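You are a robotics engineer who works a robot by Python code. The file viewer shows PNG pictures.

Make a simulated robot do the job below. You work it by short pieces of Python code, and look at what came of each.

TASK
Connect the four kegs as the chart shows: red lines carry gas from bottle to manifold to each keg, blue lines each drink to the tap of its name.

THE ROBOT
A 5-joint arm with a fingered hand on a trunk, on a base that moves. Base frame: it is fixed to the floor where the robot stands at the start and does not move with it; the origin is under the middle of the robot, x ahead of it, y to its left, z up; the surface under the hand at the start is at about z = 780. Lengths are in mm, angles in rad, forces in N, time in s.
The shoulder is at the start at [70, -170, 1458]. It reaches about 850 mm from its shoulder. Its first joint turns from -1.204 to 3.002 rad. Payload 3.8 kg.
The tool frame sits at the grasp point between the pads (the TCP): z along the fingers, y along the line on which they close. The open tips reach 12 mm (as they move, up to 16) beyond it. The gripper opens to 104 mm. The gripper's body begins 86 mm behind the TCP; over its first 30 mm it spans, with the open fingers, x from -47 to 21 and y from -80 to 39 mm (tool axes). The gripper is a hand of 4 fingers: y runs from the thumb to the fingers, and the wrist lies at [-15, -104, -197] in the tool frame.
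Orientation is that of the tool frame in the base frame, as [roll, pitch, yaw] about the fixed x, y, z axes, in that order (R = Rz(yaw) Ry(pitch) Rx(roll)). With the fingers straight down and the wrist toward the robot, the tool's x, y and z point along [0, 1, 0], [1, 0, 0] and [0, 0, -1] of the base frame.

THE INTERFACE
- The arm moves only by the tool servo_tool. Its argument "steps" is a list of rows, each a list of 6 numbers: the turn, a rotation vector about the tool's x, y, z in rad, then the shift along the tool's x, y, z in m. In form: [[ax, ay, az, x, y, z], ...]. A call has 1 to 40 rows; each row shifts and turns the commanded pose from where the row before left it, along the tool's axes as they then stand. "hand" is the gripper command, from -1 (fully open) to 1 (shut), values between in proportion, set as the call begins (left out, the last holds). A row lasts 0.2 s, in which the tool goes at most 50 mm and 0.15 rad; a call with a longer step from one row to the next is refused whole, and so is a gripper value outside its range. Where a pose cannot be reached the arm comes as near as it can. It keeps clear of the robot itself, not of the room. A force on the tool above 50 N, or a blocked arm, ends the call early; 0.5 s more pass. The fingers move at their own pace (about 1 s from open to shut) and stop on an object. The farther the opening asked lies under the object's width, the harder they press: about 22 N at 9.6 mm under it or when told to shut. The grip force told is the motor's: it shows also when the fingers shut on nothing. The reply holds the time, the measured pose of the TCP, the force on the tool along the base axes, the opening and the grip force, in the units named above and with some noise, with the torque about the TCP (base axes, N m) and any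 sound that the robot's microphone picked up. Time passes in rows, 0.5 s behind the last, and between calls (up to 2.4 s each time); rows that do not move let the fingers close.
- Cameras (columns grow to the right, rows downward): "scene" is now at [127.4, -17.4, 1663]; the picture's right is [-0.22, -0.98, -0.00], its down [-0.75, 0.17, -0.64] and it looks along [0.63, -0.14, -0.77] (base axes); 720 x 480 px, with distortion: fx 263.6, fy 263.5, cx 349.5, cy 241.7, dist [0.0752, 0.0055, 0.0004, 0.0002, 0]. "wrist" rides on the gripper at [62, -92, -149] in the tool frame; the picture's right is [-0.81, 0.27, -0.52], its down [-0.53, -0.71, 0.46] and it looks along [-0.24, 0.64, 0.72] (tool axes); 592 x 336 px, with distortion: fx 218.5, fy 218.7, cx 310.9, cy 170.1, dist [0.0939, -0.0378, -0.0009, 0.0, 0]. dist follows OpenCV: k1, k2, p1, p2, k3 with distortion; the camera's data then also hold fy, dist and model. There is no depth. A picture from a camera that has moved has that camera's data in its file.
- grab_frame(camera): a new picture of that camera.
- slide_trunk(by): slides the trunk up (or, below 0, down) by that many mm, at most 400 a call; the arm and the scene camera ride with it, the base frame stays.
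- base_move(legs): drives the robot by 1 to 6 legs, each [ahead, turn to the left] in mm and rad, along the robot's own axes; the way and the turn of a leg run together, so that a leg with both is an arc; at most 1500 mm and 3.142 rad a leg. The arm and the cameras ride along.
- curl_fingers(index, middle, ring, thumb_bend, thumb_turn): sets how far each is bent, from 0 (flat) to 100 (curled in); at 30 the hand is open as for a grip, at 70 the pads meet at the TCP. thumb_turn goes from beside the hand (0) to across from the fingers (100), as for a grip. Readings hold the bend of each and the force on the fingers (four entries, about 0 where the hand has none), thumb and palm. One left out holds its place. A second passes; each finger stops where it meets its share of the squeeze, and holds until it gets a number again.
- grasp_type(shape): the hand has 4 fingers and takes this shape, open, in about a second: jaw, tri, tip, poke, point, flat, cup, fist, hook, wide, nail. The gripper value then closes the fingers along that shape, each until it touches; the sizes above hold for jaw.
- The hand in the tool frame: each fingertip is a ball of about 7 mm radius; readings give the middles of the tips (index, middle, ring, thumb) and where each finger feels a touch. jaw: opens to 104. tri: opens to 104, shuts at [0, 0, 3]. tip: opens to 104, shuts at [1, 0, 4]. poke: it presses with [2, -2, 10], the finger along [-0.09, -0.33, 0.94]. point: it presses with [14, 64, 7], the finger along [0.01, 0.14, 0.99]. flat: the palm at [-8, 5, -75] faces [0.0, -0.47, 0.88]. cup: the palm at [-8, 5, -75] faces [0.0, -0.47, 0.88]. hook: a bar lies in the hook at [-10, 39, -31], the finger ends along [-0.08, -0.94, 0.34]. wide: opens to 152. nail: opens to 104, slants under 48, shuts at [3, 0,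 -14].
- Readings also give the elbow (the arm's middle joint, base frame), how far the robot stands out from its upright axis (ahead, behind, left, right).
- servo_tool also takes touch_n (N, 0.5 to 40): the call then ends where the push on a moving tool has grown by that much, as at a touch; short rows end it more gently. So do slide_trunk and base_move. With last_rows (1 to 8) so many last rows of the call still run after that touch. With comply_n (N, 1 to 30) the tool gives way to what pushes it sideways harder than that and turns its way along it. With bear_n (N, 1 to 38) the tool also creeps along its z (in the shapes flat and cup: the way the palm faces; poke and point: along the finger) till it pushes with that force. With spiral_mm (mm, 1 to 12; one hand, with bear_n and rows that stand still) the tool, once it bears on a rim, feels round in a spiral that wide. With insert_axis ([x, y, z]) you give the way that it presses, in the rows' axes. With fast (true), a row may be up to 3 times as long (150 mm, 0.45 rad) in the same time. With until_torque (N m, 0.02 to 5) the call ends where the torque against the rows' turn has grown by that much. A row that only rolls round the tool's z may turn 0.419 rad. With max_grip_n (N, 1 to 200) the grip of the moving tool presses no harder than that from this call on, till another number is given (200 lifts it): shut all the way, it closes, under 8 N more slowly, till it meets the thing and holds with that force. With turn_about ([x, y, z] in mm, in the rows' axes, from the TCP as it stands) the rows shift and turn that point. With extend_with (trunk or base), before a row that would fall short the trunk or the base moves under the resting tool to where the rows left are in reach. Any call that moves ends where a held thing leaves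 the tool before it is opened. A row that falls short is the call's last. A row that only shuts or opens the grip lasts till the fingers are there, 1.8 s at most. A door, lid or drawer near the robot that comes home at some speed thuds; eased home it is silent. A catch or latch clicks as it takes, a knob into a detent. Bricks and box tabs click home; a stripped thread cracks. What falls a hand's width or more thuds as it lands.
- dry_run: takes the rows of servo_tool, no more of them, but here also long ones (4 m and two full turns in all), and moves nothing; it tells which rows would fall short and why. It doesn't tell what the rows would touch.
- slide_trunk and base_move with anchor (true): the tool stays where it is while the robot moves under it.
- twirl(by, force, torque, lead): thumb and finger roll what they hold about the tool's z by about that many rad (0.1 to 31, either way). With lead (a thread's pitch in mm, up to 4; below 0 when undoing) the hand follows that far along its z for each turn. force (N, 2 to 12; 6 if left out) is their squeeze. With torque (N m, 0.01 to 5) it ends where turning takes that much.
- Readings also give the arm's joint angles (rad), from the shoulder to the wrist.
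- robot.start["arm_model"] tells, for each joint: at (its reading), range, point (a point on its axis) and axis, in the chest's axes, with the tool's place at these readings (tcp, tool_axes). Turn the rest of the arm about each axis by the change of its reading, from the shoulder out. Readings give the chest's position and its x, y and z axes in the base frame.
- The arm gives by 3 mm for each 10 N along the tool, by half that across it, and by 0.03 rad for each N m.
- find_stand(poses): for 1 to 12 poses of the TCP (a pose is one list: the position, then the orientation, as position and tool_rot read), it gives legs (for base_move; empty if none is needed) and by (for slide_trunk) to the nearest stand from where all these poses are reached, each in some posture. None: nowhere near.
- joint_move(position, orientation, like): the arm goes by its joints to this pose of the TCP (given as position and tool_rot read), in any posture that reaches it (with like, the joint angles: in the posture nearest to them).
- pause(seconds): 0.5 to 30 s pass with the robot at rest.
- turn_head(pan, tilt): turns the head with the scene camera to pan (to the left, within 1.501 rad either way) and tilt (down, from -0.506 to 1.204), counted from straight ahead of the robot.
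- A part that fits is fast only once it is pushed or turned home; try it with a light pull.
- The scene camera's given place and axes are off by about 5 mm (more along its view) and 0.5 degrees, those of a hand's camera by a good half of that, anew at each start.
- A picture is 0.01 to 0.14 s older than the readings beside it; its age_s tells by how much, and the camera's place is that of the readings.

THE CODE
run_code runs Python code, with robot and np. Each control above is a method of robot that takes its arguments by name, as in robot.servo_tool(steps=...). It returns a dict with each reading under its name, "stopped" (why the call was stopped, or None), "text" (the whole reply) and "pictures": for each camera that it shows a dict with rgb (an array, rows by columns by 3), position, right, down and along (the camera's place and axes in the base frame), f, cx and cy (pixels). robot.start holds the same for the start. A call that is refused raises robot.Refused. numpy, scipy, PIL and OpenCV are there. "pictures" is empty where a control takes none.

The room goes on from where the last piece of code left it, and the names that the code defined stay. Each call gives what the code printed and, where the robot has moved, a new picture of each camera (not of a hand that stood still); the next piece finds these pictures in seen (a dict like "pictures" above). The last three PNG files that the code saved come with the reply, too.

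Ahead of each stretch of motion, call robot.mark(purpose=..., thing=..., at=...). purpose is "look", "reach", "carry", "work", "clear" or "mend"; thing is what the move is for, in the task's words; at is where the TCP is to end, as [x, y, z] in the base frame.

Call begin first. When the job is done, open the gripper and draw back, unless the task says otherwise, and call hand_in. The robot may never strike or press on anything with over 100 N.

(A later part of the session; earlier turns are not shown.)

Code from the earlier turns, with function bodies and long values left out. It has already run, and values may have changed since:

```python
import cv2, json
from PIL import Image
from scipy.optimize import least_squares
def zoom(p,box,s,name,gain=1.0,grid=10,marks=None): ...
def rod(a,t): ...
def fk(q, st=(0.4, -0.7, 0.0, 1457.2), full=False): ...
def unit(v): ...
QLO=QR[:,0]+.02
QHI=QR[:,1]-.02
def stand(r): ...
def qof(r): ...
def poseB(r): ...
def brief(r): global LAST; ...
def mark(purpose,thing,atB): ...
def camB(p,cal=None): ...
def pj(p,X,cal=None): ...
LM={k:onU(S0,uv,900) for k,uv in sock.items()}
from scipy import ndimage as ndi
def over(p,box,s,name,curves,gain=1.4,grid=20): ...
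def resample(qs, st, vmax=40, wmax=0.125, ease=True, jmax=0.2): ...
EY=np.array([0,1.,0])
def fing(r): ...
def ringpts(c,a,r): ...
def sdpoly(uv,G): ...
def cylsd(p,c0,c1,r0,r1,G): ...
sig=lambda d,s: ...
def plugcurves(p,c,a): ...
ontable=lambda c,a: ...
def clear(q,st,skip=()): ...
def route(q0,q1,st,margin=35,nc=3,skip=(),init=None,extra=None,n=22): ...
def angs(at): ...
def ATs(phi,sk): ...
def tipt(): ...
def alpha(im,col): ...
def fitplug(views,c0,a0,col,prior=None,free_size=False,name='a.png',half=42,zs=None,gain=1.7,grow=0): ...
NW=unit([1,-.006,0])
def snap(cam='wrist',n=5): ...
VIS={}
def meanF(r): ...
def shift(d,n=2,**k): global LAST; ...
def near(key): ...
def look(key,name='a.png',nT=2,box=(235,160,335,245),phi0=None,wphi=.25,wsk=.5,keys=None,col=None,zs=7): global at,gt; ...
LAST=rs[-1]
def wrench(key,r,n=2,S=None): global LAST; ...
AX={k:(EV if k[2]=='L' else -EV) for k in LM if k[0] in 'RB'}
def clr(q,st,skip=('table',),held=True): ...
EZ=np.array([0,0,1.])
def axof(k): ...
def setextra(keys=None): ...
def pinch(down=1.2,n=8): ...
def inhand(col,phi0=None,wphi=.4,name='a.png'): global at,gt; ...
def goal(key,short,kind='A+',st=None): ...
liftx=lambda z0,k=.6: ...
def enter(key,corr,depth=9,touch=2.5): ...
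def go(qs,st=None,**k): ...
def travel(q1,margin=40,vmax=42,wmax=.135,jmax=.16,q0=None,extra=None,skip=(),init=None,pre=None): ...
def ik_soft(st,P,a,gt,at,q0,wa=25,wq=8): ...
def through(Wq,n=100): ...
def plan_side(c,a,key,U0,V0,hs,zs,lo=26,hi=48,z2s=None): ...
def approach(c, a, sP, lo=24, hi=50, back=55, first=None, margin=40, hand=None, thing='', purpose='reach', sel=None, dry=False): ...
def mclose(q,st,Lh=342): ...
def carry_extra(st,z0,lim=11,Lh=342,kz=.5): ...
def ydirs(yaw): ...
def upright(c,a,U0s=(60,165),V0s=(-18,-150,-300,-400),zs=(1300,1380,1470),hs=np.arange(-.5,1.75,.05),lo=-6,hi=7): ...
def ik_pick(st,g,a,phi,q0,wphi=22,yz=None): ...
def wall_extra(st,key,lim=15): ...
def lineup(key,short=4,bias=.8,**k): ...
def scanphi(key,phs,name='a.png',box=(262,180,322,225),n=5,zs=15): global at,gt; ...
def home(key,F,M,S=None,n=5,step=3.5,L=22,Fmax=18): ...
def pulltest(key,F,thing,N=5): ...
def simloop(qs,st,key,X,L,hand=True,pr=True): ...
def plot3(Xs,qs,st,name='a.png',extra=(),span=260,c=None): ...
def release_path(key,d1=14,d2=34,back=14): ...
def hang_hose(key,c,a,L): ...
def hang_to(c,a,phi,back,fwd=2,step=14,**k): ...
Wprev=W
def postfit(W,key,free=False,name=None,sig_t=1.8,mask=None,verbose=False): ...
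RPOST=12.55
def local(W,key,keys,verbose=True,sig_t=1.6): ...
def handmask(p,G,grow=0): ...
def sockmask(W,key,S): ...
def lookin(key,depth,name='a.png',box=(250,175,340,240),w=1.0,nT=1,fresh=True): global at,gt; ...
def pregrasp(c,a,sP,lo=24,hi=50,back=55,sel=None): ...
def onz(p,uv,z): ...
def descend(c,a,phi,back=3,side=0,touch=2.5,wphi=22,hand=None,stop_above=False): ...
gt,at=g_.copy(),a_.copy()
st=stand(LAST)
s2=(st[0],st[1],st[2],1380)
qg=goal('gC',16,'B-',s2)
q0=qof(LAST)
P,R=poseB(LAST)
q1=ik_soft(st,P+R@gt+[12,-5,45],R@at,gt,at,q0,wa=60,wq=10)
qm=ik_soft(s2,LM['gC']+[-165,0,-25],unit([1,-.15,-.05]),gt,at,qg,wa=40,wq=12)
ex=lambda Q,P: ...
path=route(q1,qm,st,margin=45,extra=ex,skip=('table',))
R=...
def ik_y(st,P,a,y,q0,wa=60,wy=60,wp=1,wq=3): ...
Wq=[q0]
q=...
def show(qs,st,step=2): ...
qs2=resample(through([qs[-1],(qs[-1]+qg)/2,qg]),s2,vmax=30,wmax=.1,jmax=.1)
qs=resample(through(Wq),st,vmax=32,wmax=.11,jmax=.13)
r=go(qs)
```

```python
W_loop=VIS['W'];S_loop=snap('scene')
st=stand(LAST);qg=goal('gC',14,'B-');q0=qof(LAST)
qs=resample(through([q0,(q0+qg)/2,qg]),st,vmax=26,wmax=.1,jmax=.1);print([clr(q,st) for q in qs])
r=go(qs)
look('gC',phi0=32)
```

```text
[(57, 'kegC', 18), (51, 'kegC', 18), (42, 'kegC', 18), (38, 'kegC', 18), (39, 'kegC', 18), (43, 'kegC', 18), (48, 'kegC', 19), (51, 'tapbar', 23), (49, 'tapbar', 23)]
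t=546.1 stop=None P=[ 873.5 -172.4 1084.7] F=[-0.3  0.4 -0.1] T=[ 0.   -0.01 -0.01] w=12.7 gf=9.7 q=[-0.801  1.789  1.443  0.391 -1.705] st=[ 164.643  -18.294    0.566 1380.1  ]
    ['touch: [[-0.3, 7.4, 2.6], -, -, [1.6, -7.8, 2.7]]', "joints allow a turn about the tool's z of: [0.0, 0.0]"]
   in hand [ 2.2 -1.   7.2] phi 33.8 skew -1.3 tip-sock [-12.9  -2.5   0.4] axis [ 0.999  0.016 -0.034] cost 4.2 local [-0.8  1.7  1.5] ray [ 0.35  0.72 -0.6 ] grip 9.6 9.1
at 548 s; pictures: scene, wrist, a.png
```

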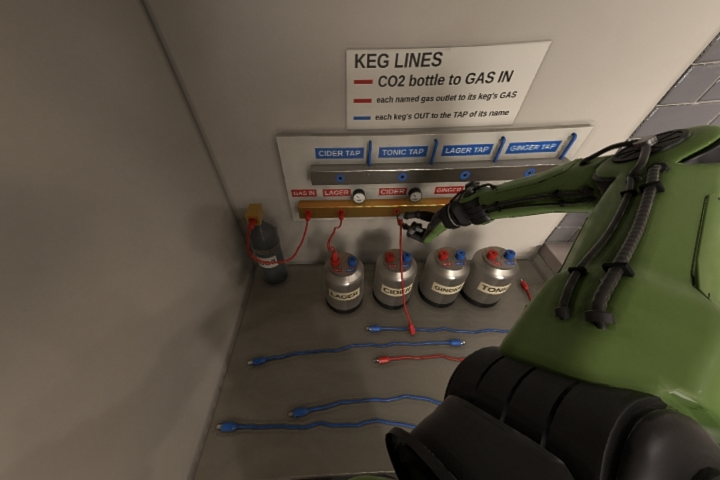

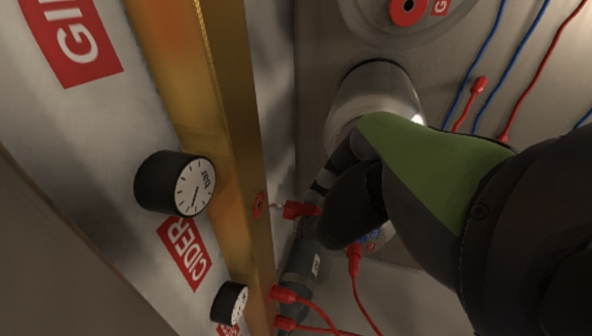

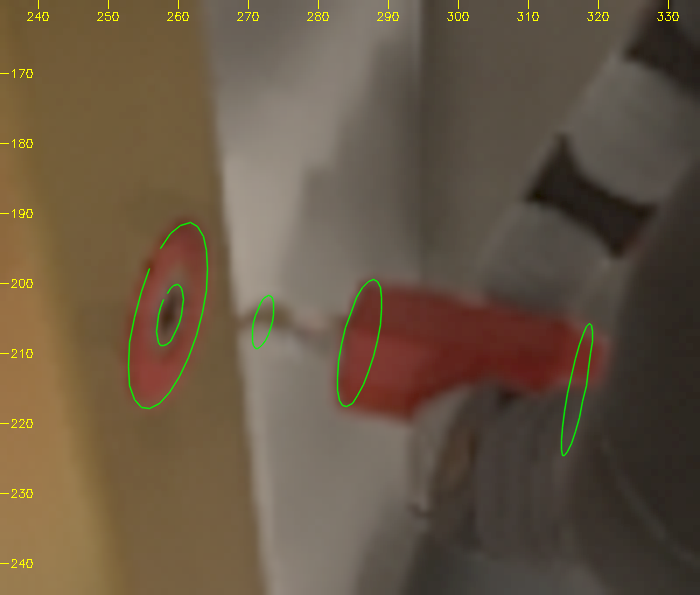

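```python
lineup('gC',4,bias=.8,thing='red CIDER gas line plug into the CIDER gas outlet')
S=snap('scene',8);P,R=VIS['W']['pose'];sh=LM['gC']-VIS['S']
over(S,(385,198,425,232),20,'b.png',plugcurves(S,P+R@gt+sh,R@at)+[ringpts(LM[k],NW,12) for k in('gC',)],1.5,5);
```

```text
t=548.9 stop=None P=[ 882.1 -168.5 1081.8] F=[ 0.4 -0.5 -0.5] T=[-0.01 -0.    0.03] w=12.7 gf=9.8 q=[-0.831  1.845  1.473  0.288 -1.686] st=[ 164.656  -18.393    0.566 1380.   ]
    ['touch: [[0.2, 7.7, 2.7], -, -, [0.6, -8.3, 2.7]]', "joints allow a turn about the tool's z of: [0.0, 0.0]"]
   in hand [ 2.  -0.4  8. ] phi 34.0 skew -1.7 tip-sock [-3.6  2.  -2.7] axis [ 1.    -0.004  0.001] cost 4.2 local [0.4 1.5 1.8] ray [ 0.35  0.67 -0.65] grip 9.1 8.7
   along ray 3.3 across -0.6
at 553 s; pictures: scene, wrist, a.png, b.png
```

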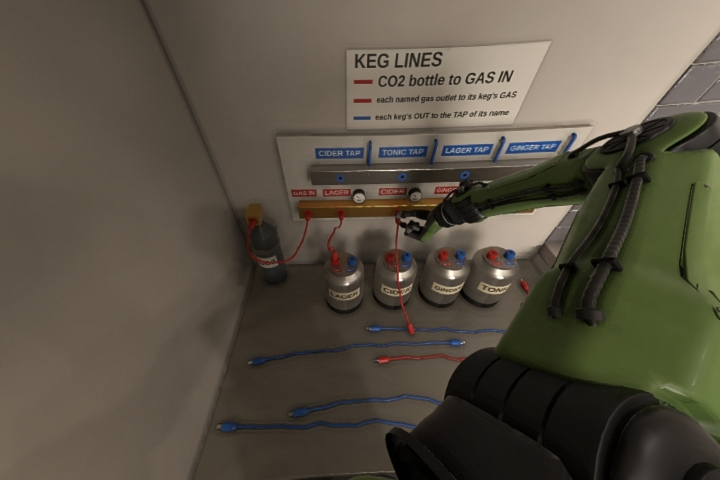

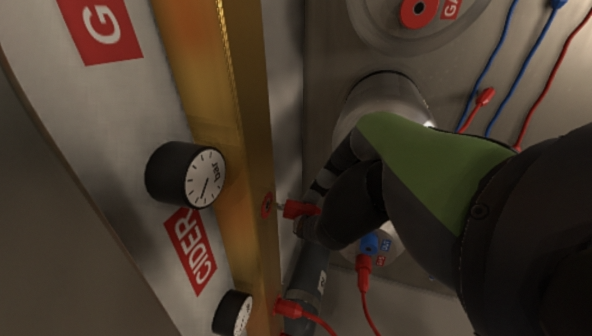

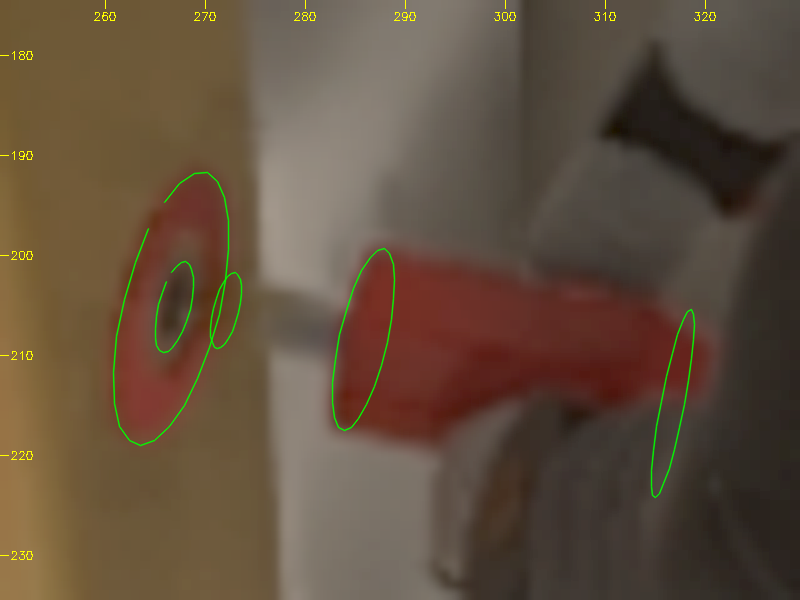

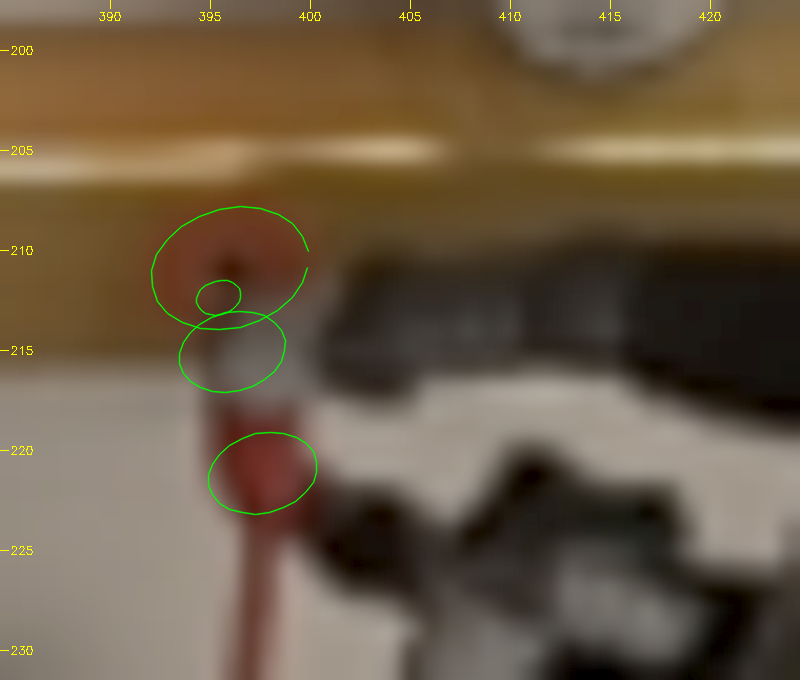

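```python
def check(key,r,box=(250,175,335,235)):
    F,M,h=wrench(key,r,1,S=VIS['S']);W=snap(n=3);P,R=W['pose'];S_=local(W,key,near(key),False);VIS['S']=S_;VIS['Wc']=W
    print('   F',F.round(1),'M',M.round(),h,'tip-sock',(P+R@tipt()-S_).round(1),LAST['finger forces'][0])
    over(W,box,10,'a.png',plugcurves(W,P+R@gt,R@at)+[ringpts(S_,axof(key),12.3)],1.9,10);return F,M
r=enter('gC',-VIS['rd']*2.0+VIS['lat']*.6)
F,M=check('gC',r)
```

```text
t=557.5 stop=stopped in row 6: the force on the tool changed by as much as was asked; the commanded pose now lies on the row's line, as far along as the tool got P=[ 885.9 -169.2 1082.4] F=[-1.7  0.2 -0.1] T=[ 0.   -0.02  0.  ] w=11.8 gf=13.1 q=[-0.836  1.862  1.461  0.295 -1.677] st=[ 165.114  -18.032    0.566 1379.2  ]
    ['touch: [[0.3, 6.9, 4.3], -, -, [0.9, -6.3, 2.8]]', "joints allow a turn about the tool's z of: [0.0, 0.0]", "stopped in row 6: the force on the tool changed by as much as was asked; the commanded pose now lies on the row's line, as far along as the tool got"]
   went [ 4.8 -1.3  1.4] depth 1.2
   F [-2.1  0.3 -0.2] M [  5. -29.  -8.] [] tip-sock [-0.   3.5 -0.5] 12.5
at 558 s; pictures: scene, wrist, a.png
```

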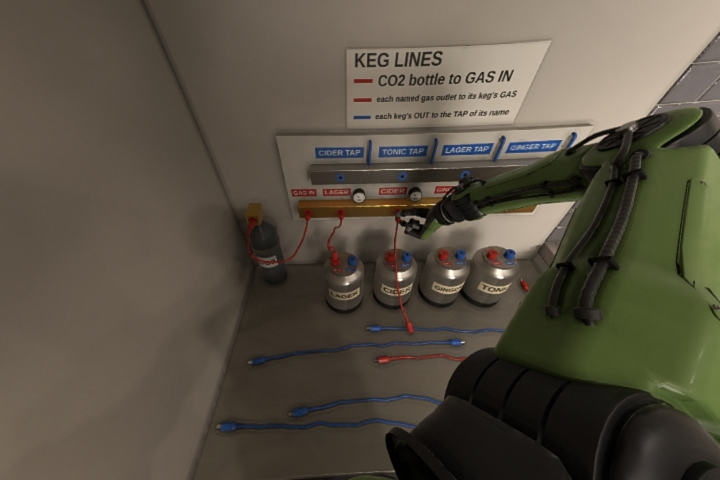

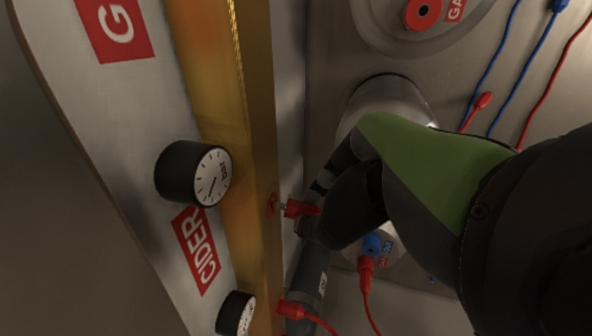

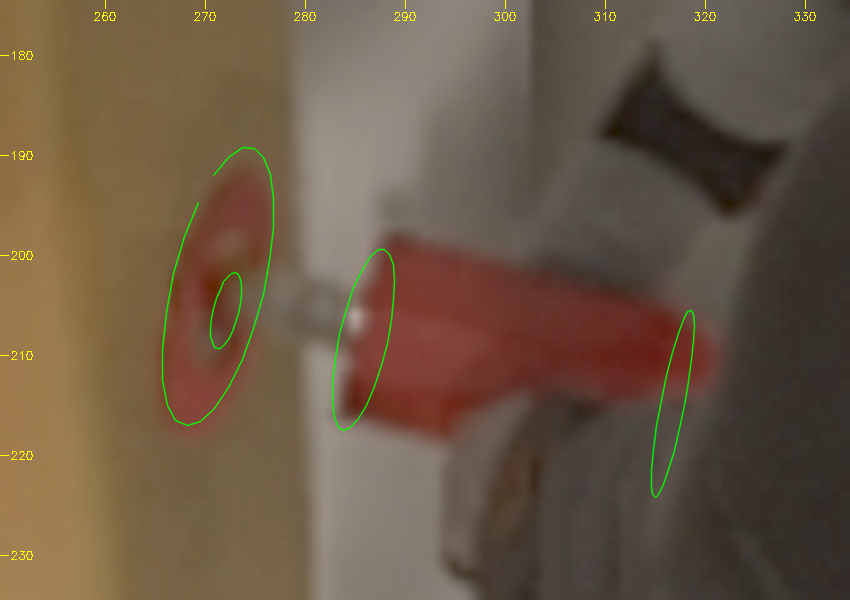

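```python
out=scanphi('gC',[8,12,16,20,24,28,32],box=(260,183,305,222),n=10,zs=22)
W=VIS['W'];Image.fromarray(zoom(W,(260,183,305,222),22,None,2.4,5)).save('b.png');print(VIS['T'],LAST['fingertips'],VIS['S']-LM['gC'])
S=snap('scene',8);over(S,(385,198,425,232),20,'c.png',[ringpts(LM[k],NW,12) for k in('gC',)],1.5,5);
```

```text
[ 2.6 -0.5  7. ] phi 8.0 skew -11.0 10.8 [-3.1 -7.7  7.2] [ 0.89 -0.37  0.27]
   [ 2.6 -0.4  7.1] phi 12.0 skew -9.1 9.52 [-2.2 -6.3  5.9] [ 0.92 -0.32  0.22]
   [ 2.7 -0.4  7.2] phi 16.0 skew -7.3 8.73 [-1.4 -4.8  4.5] [ 0.95 -0.27  0.17]
   [ 2.4 -0.3  7.2] phi 20.0 skew -5.2 7.8 [-1.  -3.2  2.9] [ 0.97 -0.22  0.12]
   [ 2.  -0.2  7.1] phi 24.0 skew -3.2 7.51 [-0.9 -1.6  1.4] [ 0.98 -0.16  0.07]
   [ 1.6 -0.1  7.1] phi 28.0 skew -1.0 7.4 [-1.   0.1 -0.2] [ 0.99 -0.1   0.01]
   [1.4 0.  7.1] phi 32.0 skew 1.2 7.44 [-1.1  1.8 -1.8] [ 1.   -0.05 -0.04]
[array([-0.8,  7.9,  3.4]), None, None, array([ 1.1, -7.5,  3. ])] [[1.5, 13.3, 4.0], [-8.3, -1.6, -58.8], [-25.2, -4.2, -66.4], [0.0, -13.9, 1.9]] [0. 0. 0.]
at 560 s; pictures: scene, wrist, a.png, b.png, c.png
```

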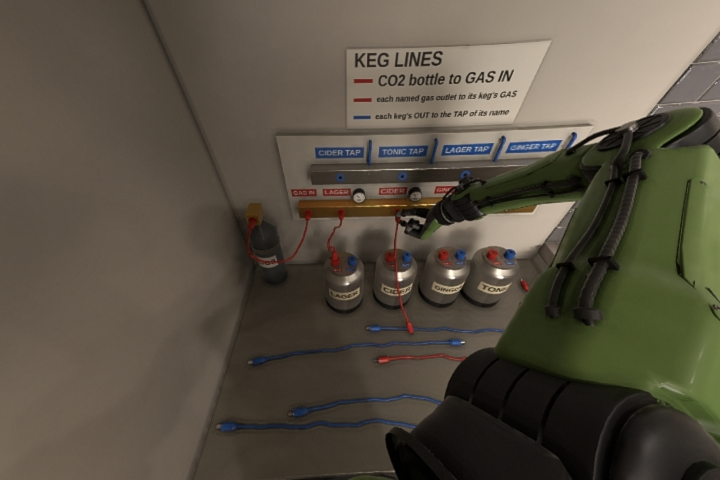

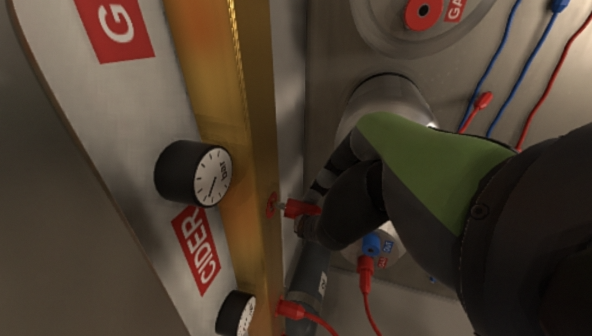

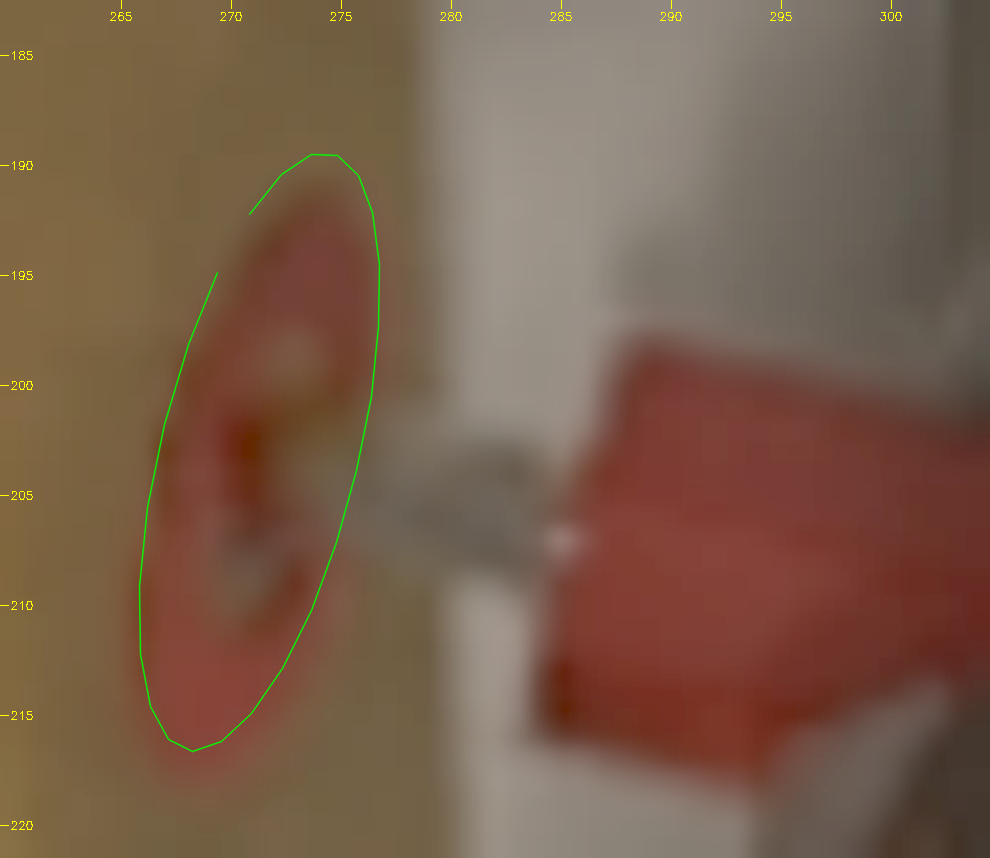

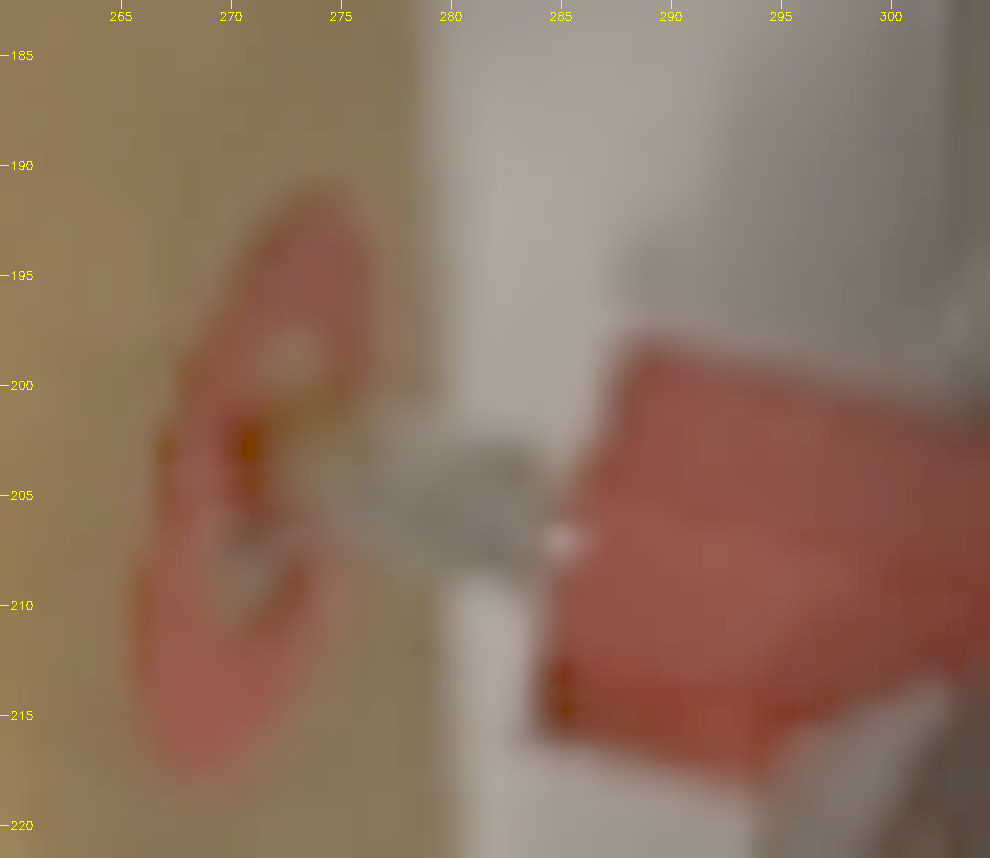

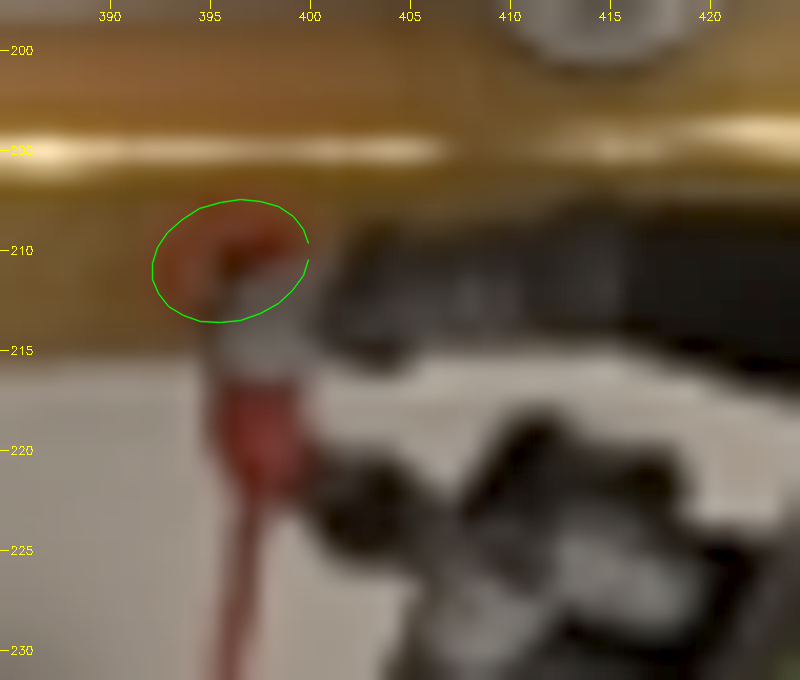

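```python
def ringimg(p,C,col,ax=None):
    ax=NW if ax is None else ax;uv=pj(p,ringpts(C,ax,12));lo=np.floor(uv.min(0)-7).astype(int).clip(0);hi=np.ceil(uv.max(0)+7).astype(int)
    im=p['rgb'][lo[1]:hi[1],lo[0]:hi[0]].astype(float);G=np.stack(np.meshgrid(np.arange(im.shape[1])+lo[0],np.arange(im.shape[0])+lo[1]),-1).astype(float)
    d=(im[...,0]-1.25*im[...,1]+.2*im[...,2]) if col=='r' else im[...,2]-im[...,0];ui=pj(p,ringpts(C,ax,5.5));keep=1.
    if p['cam']=='wrist' and HELD[0]:
        P,R=p['pose'];c=P+R@gt;a=R@at
        if np.linalg.norm(c+a*27-C)<16: keep=(cylsd(p,c,c+a*27,3.5,3.5,G)>1.2)*(cylsd(p,c-a*14,c+a*14,8.5,8.5,G)>2)
    def f(x):
        so=sdpoly(uv+x,G);m=sig(so,.6)*(1-sig(sdpoly(ui+x,G),.6));w=sig(so-2.5,.5)*keep;A=np.c_[m.ravel(),np.ones(m.size)]*w.ravel()[:,None];b=(d*w).ravel()
        co=np.linalg.lstsq(A,b,rcond=None)[0];f.co=co;f.r2=1-((A@co-b)**2).sum()/(((d-np.average(d,weights=w**2+1e-12))*w)**2).sum();return A@co-b
    best=None
    for x0 in[(i,j) for i in(-2,0,2) for j in(-2,0,2)]:
        o=least_squares(f,np.array(x0,float),bounds=(-4,4));f(o.x)
        if f.co[0]>0 and(best is None or f.r2>best[1]): best=(o.x,f.r2)
    return (pj(p,C)+best[0],best[1]) if best else (None,0)
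HELD=[True]
print(ringimg(W,LM['gC'],'r'),pj(W,LM['gC']))
def sockmask(W,key,S):
    ax=axof(key)
    if key[0]=='k': W['xm']=lambda G:(cylsd(W,S,S+ax*30,RPOST,RPOST+3,G)<1.5)|(cylsd(W,S,S-ax*5,3.5,3.5,G)<0)
    else: W['xm']=lambda G:(cylsd(W,S,S+ax*.1,12,12,G)<1.5)
lookin('gC',1,nT=0,fresh=False);print(VIS['S']-LM['gC'])
```

```text
(array([271.526, 205.109]), np.float64(0.8205791588994679)) [271.588 202.88 ]
   in hand [ 1.7 -0.1  7.1] phi 28.8 skew -1.5 tip-sock [-0.6 -0.9 -1.3] centre-sock [-27.5   1.5  -1.8] axis [ 0.996 -0.089  0.019] cost 8.2
[-0.359  1.441  1.238]
at 560 s; pictures: a.png
```

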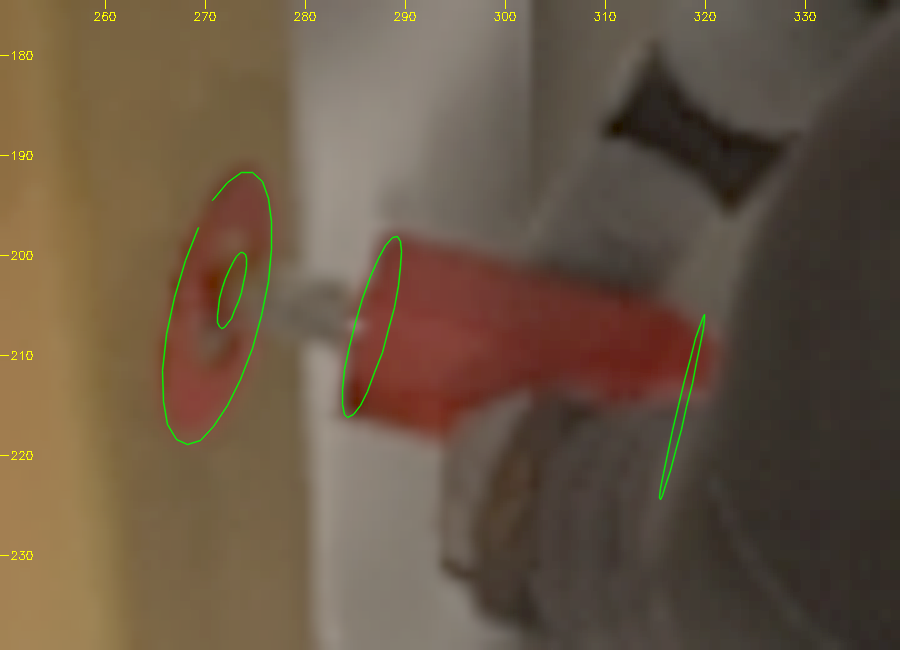

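```python
r=shift(-NW*2.5,2);print(meanF(r))
gt,at=np.array([1.8,-.3,7.1]),ATs(27,-2)
out=scanphi('gC',[20,24,26,28,30,34],box=(260,183,305,222),n=10,zs=22);print(VIS['S']-LM['gC'],VIS['T'],LAST['finger forces'])
```

```text
[ 0.131 -0.235 -0.3  ]
   [ 3.1 -0.7  6.3] phi 20.0 skew -6.1 4.27 [-2.2 -5.5  2.6] [ 0.97 -0.22  0.13]
   [ 2.6 -0.6  6.3] phi 24.0 skew -3.5 4.28 [-2.1 -3.8  0.8] [ 0.98 -0.16  0.07]
   [ 2.4 -0.5  6.4] phi 26.0 skew -2.5 4.32 [-2.1 -2.9  0. ] [ 0.99 -0.13  0.05]
   [ 2.2 -0.4  6.4] phi 28.0 skew -1.3 4.38 [-2.1 -2.  -0.8] [ 0.99 -0.1   0.02]
   [ 2.1 -0.4  6.4] phi 30.0 skew -0.1 4.47 [-2.2 -1.2 -1.7] [ 1.   -0.08 -0.01]
   [ 1.8 -0.3  6.5] phi 34.0 skew 2.4 4.69 [-2.3  0.6 -3.5] [ 1.   -0.02 -0.07]
[-0.783  0.818  0.431] [array([-0.6,  8.3,  2.3]), None, None, array([ 0.9, -8.3,  3.1])] [9.1, 0.0, 0.1, 0.0, 9.0, 0.0]
at 563 s; pictures: scene, wrist, a.png
```

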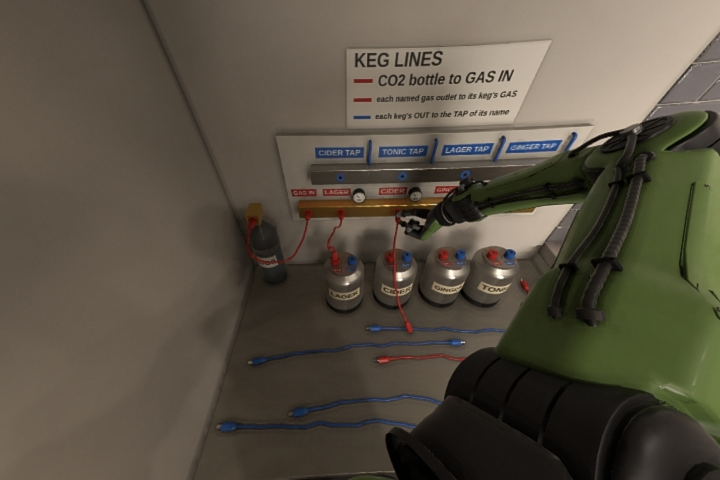

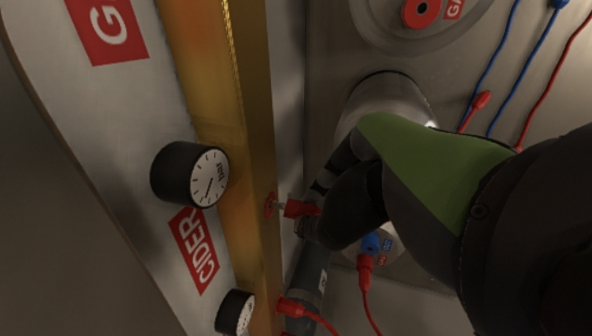

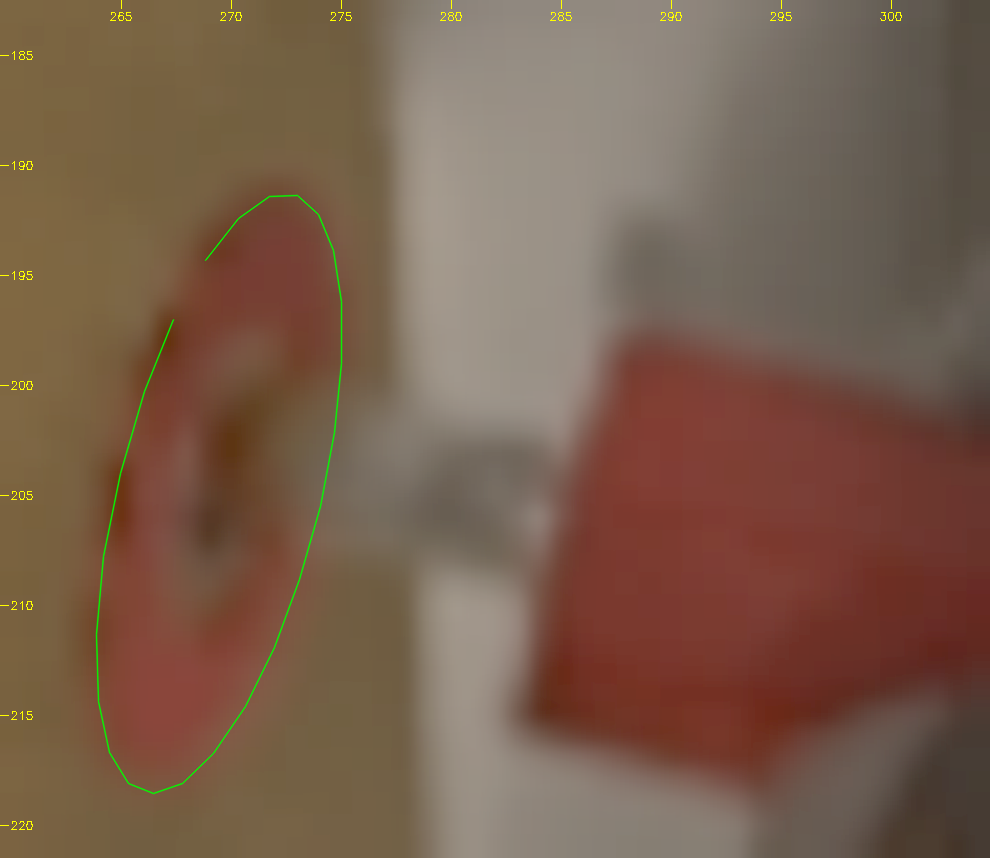

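```python
OCT=dict(w=8.0,f=14.,b=12.,c=19.,rc=4.2,sg=.75)
_o8=np.arange(8)*np.pi/4+np.pi/8
def octpts(c,a,u,D=None):
    D=D or OCT;u=unit(u-a*(a@u));v=np.cross(a,u);ring=(np.cos(_o8)[:,None]*u+np.sin(_o8)[:,None]*v)/np.cos(np.pi/8)
    return np.vstack([c+a*D['f']+ring*D['w'],c-a*D['b']+ring*D['w'],c-a*D['c']+ring*D['rc']])
def fine(box,k=3):
    x0,y0,x1,y1=box;return np.stack(np.meshgrid((np.arange((x1-x0)*k)+.5)/k-.5+x0,(np.arange((y1-y0)*k)+.5)/k-.5+y0),-1)
def down(m,sg,k=3):
    m=ndi.gaussian_filter(m,sg*k,mode='nearest');return m[k//2::k,k//2::k]
cov=lambda sd,k=3:np.clip(.5-sd*k,0,1)
def octmask(p,c,a,u,Gf,D=None,sg=None):
    D=D or OCT;m=cov(sdpoly(pj(p,octpts(c,a,u,D)),Gf));m=np.maximum(m,cov(cylsd(p,c-a*D['c'],c-a*(D['c']+8),3,3,Gf)))
    o,_=camB(p);f=c+a*D['f']
    if (o-f)@a>0: m=m*(1-cov(cylsd(p,f,f+a*13,3,3,Gf)))
    return down(m,sg or D['sg'])
def chroma(im,col):
    im=im.astype(float);return im[...,0]-im[...,1]*1.08 if col=='r' else im[...,2]-im[...,0]*.85
def alpha2(ch,m,wt):
    # local fore- and background levels taken from well inside and well outside the modelled outline
    wi=(m>.96)*wt;wo=(m<.02)*wt;g=lambda w:ndi.gaussian_filter(ch*w,1.6)/(ndi.gaussian_filter(w*1.,1.6)+1e-9)
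    fg,bg=g(wi),g(wo);ok=(ndi.gaussian_filter(wi*1.,1.6)>.01)&(ndi.gaussian_filter(wo*1.,1.6)>.01)&(fg-bg>8)
    return (ch-bg)/np.maximum(fg-bg,8),ok*wt*np.clip((fg-bg)/30,0,1)
def boxof(p,X,pad=6):
    uv=pj(p,X);H,Wd=p['rgb'].shape[:2];lo=np.floor(uv.min(0)-pad).astype(int).clip(0);hi=np.minimum(np.ceil(uv.max(0)+pad).astype(int),[Wd,H]);return (lo[0],lo[1],hi[0],hi[1])
def crop(p,b): return p['rgb'][b[1]:b[3],b[0]:b[2]]
def grid(b): return np.stack(np.meshgrid(np.arange(b[0],b[2]),np.arange(b[1],b[3])),-1).astype(float)
rob=lambda r,s=.15:np.sign(r)*np.sqrt(2*s*s*(np.sqrt(1+r*r/s/s)-1))
# calibrate the shape on the big, close picture of a red plug lying on the bench
p=Wprev;c0,a0=fitplug([p],LM['R3L'],AX['R3L'],'r',ontable,half=40,name=None);print(c0.round(1),a0.round(3))
b=boxof(p,octpts(c0,a0,EZ),8);Gf=fine(b);ch=chroma(crop(p,b),'r');names=['w','f','b','c','rc','sg']
def un(x):
    D=dict(OCT);D.update(w=x[3],b=x[4],c=x[5],rc=x[6],sg=x[7]);return np.r_[c0[:2]+x[:2],788],unit(a0*[1,1,0]+np.cross(EZ,a0)*x[2]),D
x=np.array([0,0,0,8,12,19,4.2,.8])
for it in range(3):
    c_,a_,D=un(x);al,wt=alpha2(ch,octmask(p,c_,a_,EZ,Gf,D),np.ones(ch.shape))
    f=lambda x:rob(((octmask(p,*un(x)[:2],EZ,Gf,un(x)[2])-al)*wt).ravel())
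    o=least_squares(f,x,diff_step=None,x_scale=[1,1,.03,1,1,1,1,.3],max_nfev=20);x=o.x;print(x.round(2),round(o.cost,2))
c_,a_,D=un(x);X=octpts(c_,a_,EZ,D);over(p,b,8,'a.png',[X[list(range(i,i+8))+[i]] for i in(0,8,16)],1.6,10);
```

```text
[ 588.3 -109.2  792.6] [ 0.02  1.   -0.  ]
[ 1.22 -0.55 -0.02  8.53 10.43 27.12 -0.02  1.76] 0.94
[  7.23  -3.46   0.08   5.28  27.18 -20.32  -6.98   5.51] 0.22
[  7.23  -3.46   0.08   5.28  27.18 -20.32  -6.98   5.51] 0.0
at 563 s; pictures: a.png
```

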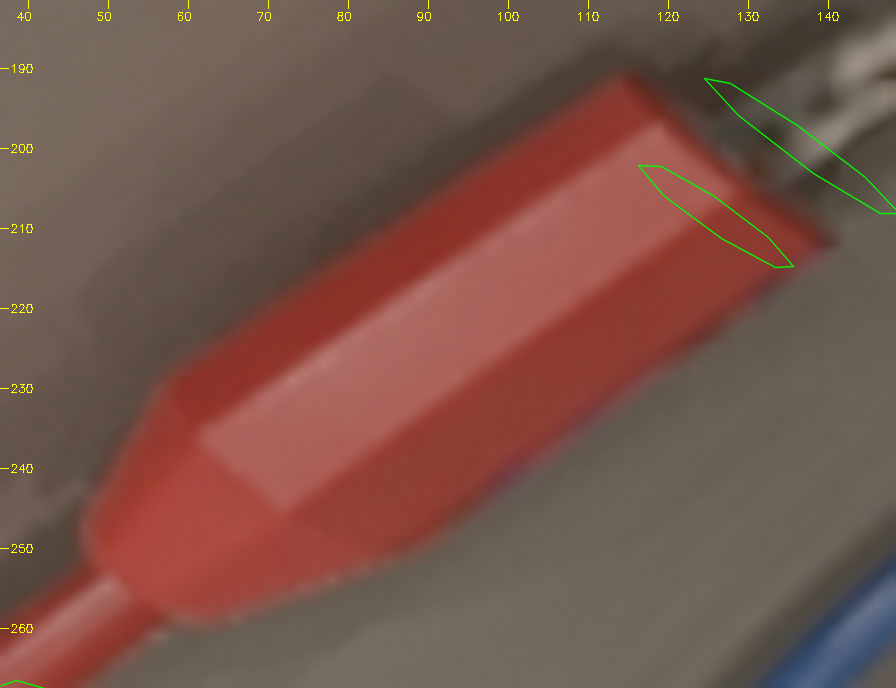

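```python
p=Wprev;b=(30,178,152,275);Gf=fine(b);ch=chroma(crop(p,b),'r');al0=alpha(crop(p,b),'r')
def un(x):
    D=dict(OCT);D.update(b=x[5],c=x[6],rc=x[7],sg=abs(x[8]));a_=unit(a0+np.cross(EZ,a0)*x[3]+EZ*x[4]);return c0+x[:3],a_,D,rod(a_,x[9])@EZ
x=np.array([0,0,0,0,0,12,19,4.2,.8,0.]);xs=[1,1,1,.03,.03,1,1,1,.3,.1]
def M(x): c_,a_,D,u=un(x);return octmask(p,c_,a_,u,Gf,D)
from scipy.optimize import least_squares
keep=(cylsd(p,c0-a0*22,c0+a0*17,12,12,grid(b))<3)*1.
o=least_squares(lambda x:np.r_[rob(((M(x)-al0)*keep).ravel()),x[9]*5,(x[8]-.8)*5],x,x_scale=xs,diff_step=None,max_nfev=30,jac='3-point');x=o.x;print(x.round(2),o.cost)
for it in range(2):
    al,wt=alpha2(ch,M(x),np.ones(ch.shape))
    o=least_squares(lambda x:np.r_[rob(((M(x)-al)*wt).ravel()),x[9]*1],x,x_scale=xs,max_nfev=20);x=o.x;print(x.round(2),round(o.cost,2))
c_,a_,D,u=un(x);print(c_,a_);X=octpts(c_,a_,u,D);over(p,b,8,'a.png',[X[list(range(i,i+8))+[i]] for i in(0,8,16)],1.6,10);
```

```text
[ 3.46 -0.56 -4.88 -0.02 -0.04 11.99 20.08  4.22  1.03  0.06] 4.766842372552336
[ 4.45 -0.87 -6.33 -0.02 -0.04 12.19 20.36  4.11  1.32  0.06] 1.74
[ 4.6  -0.94 -6.55 -0.02 -0.05 12.17 20.31  4.11  1.33  0.07] 1.43
[ 592.907 -110.152  786.066] [ 0.045  0.998 -0.05 ]
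at 563 s; pictures: a.png
```

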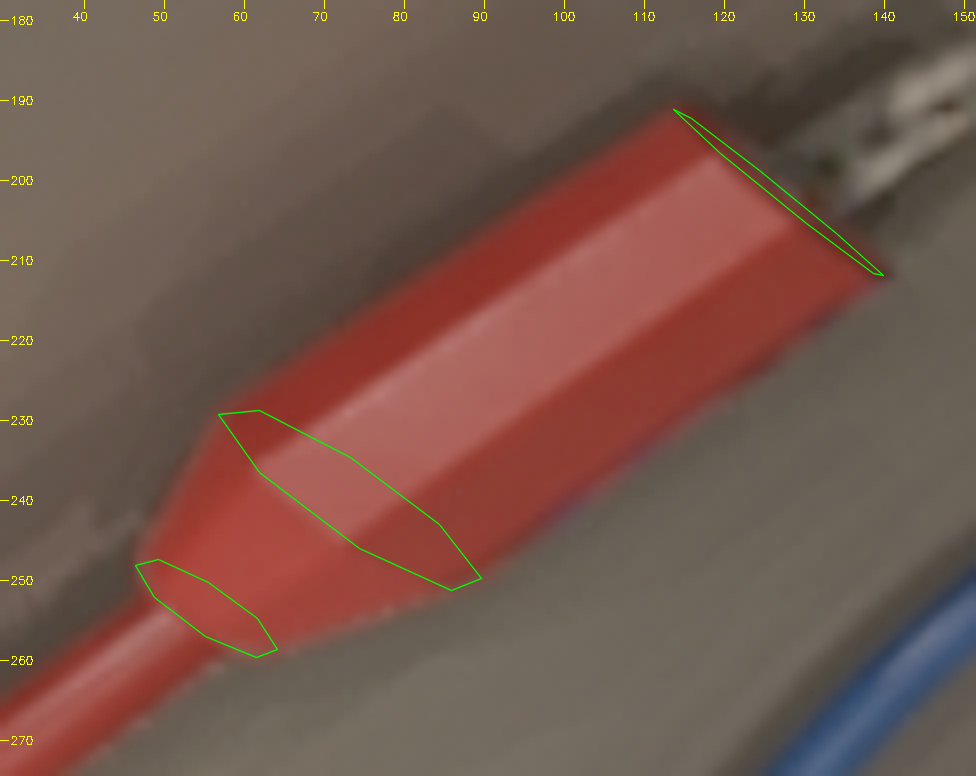

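```python
OCT.update(w=7.9,b=12.1,c=20.3,rc=4.1,sg=1.25)
def thumbmask(p,G,gr=0):
    P,R=p['pose'];t=np.array(p['tips'][3]);T=lambda v:P+R@np.array(v,float)
    sph=lambda c,r: np.vstack([ringpts(T(c),R[:,i],r) for i in range(3)])
    m=sdpoly(pj(p,np.vstack([sph(t+[0,-2,1],10.5+gr),sph(t+[0,-10,-22],12+gr)])),G)<0
    m|=sdpoly(pj(p,np.vstack([sph(t+[0,-10,-28],14+gr),sph([4,-45,-75],20+gr)])),G)<0
    return m
def fit8(p,g0,a0,col,prior,name=None,gr=0,roll=True,zs=14):
    # plug in the tool frame from one wrist picture
    P,R=p['pose'];g0=np.array(g0,float);a0=unit(a0);b1=unit(np.cross(EY,a0));b2=np.cross(a0,b1)
    b=boxof(p,octpts(P+R@g0,R@a0,R[:,1]),8);Gf=fine(b);G=grid(b);ch=chroma(crop(p,b),col);keep=1.-thumbmask(p,G,gr)
    if 'xm' in p: keep=keep*(1-p['xm'](G))
    un=lambda x:(g0+x[:3],unit(a0+b1*x[3]/30+b2*x[4]/30))
    def M(x): g,a=un(x);return octmask(p,P+R@g,R@a,R@(rod(a,x[5]/8)@EY),Gf)
    x=np.zeros(6);al=alpha(crop(p,b),col);wt=keep*(np.abs(sdpoly(pj(p,octpts(P+R@g0,R@a0,R[:,1])),G))<4.5)
    for it in range(4):
        if it: al,wt=alpha2(ch,M(x),keep)
        f=lambda x:np.r_[rob(((M(x)-al)*wt).ravel())/.12,prior(*un(x)),x[5]/.8,x[:5]*.03]
        o=least_squares(f,x,max_nfev=12,diff_step=None,x_scale=1.,jac=lambda x:np.array([(f(x+e)-f(x-e))/.1 for e in np.eye(6)*.05]).T);x=o.x
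    g,a=un(x);fit8.cost=o.cost;fit8.roll=x[5]/8;fit8.cov=np.linalg.inv(o.jac.T@o.jac)
    if name:
        X=octpts(P+R@g,R@a,R@(rod(a,x[5]/8)@EY));im=over(p,b,zs,None,[X[list(range(i,i+8))+[i]] for i in(0,8,16)]+[ringpts(P+R@(g+a*27),R@a,3)],1.8,10)
        rs=np.clip(128+((M(x)-al)*wt)*400,0,255).astype(np.uint8);rs=cv2.resize(np.where(wt>0,rs,90).astype(np.uint8),im.shape[1::-1],interpolation=cv2.INTER_NEAREST)
        Image.fromarray(np.vstack([im,np.dstack([rs]*3)])).save(name)
    return g,a
for p,nm,ph in ((VIS['W'],'a.png',24),(W_loop,'b.png',31)):
    p.pop('xm',None)
    for gr in (-1,0,1):
        g_,a_=fit8(p,[2.2,-.6,6.3],ATs(ph,-3),'r',lambda g,a:[(g[1]+.6)/.4],nm if gr==0 else None,gr=gr);print(gr,g_.round(1),angs(a_),round(fit8.cost,1),round(fit8.roll,2),np.sqrt(np.diag(fit8.cov)).round(2))
```

```text
-1 [ 2.2 -0.5  6.4] phi 26.8 skew -0.8 12.9 0.22 [0.3  0.39 0.71 1.29 0.84 0.21]
0 [ 2.3 -0.6  6.2] phi 26.1 skew -1.2 13.0 0.23 [0.28 0.39 0.68 1.25 0.82 0.34]
1 [ 2.3 -0.6  6.2] phi 26.6 skew -0.7 12.3 0.23 [0.28 0.39 0.69 1.37 0.88 0.37]
-1 [ 1.5 -0.2  9.1] phi 34.1 skew -2.7 9.6 0.22 [0.2  0.38 0.65 1.25 0.8  0.44]
0 [ 1.6 -0.3  8.9] phi 33.3 skew -3.5 8.2 0.22 [0.19 0.39 0.67 1.21 0.79 0.49]
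1 [ 1.6 -0.4  8.9] phi 33.0 skew -3.6 7.2 0.22 [0.2  0.39 0.68 1.18 0.79 0.53]
at 563 s; pictures: a.png, b.png
```

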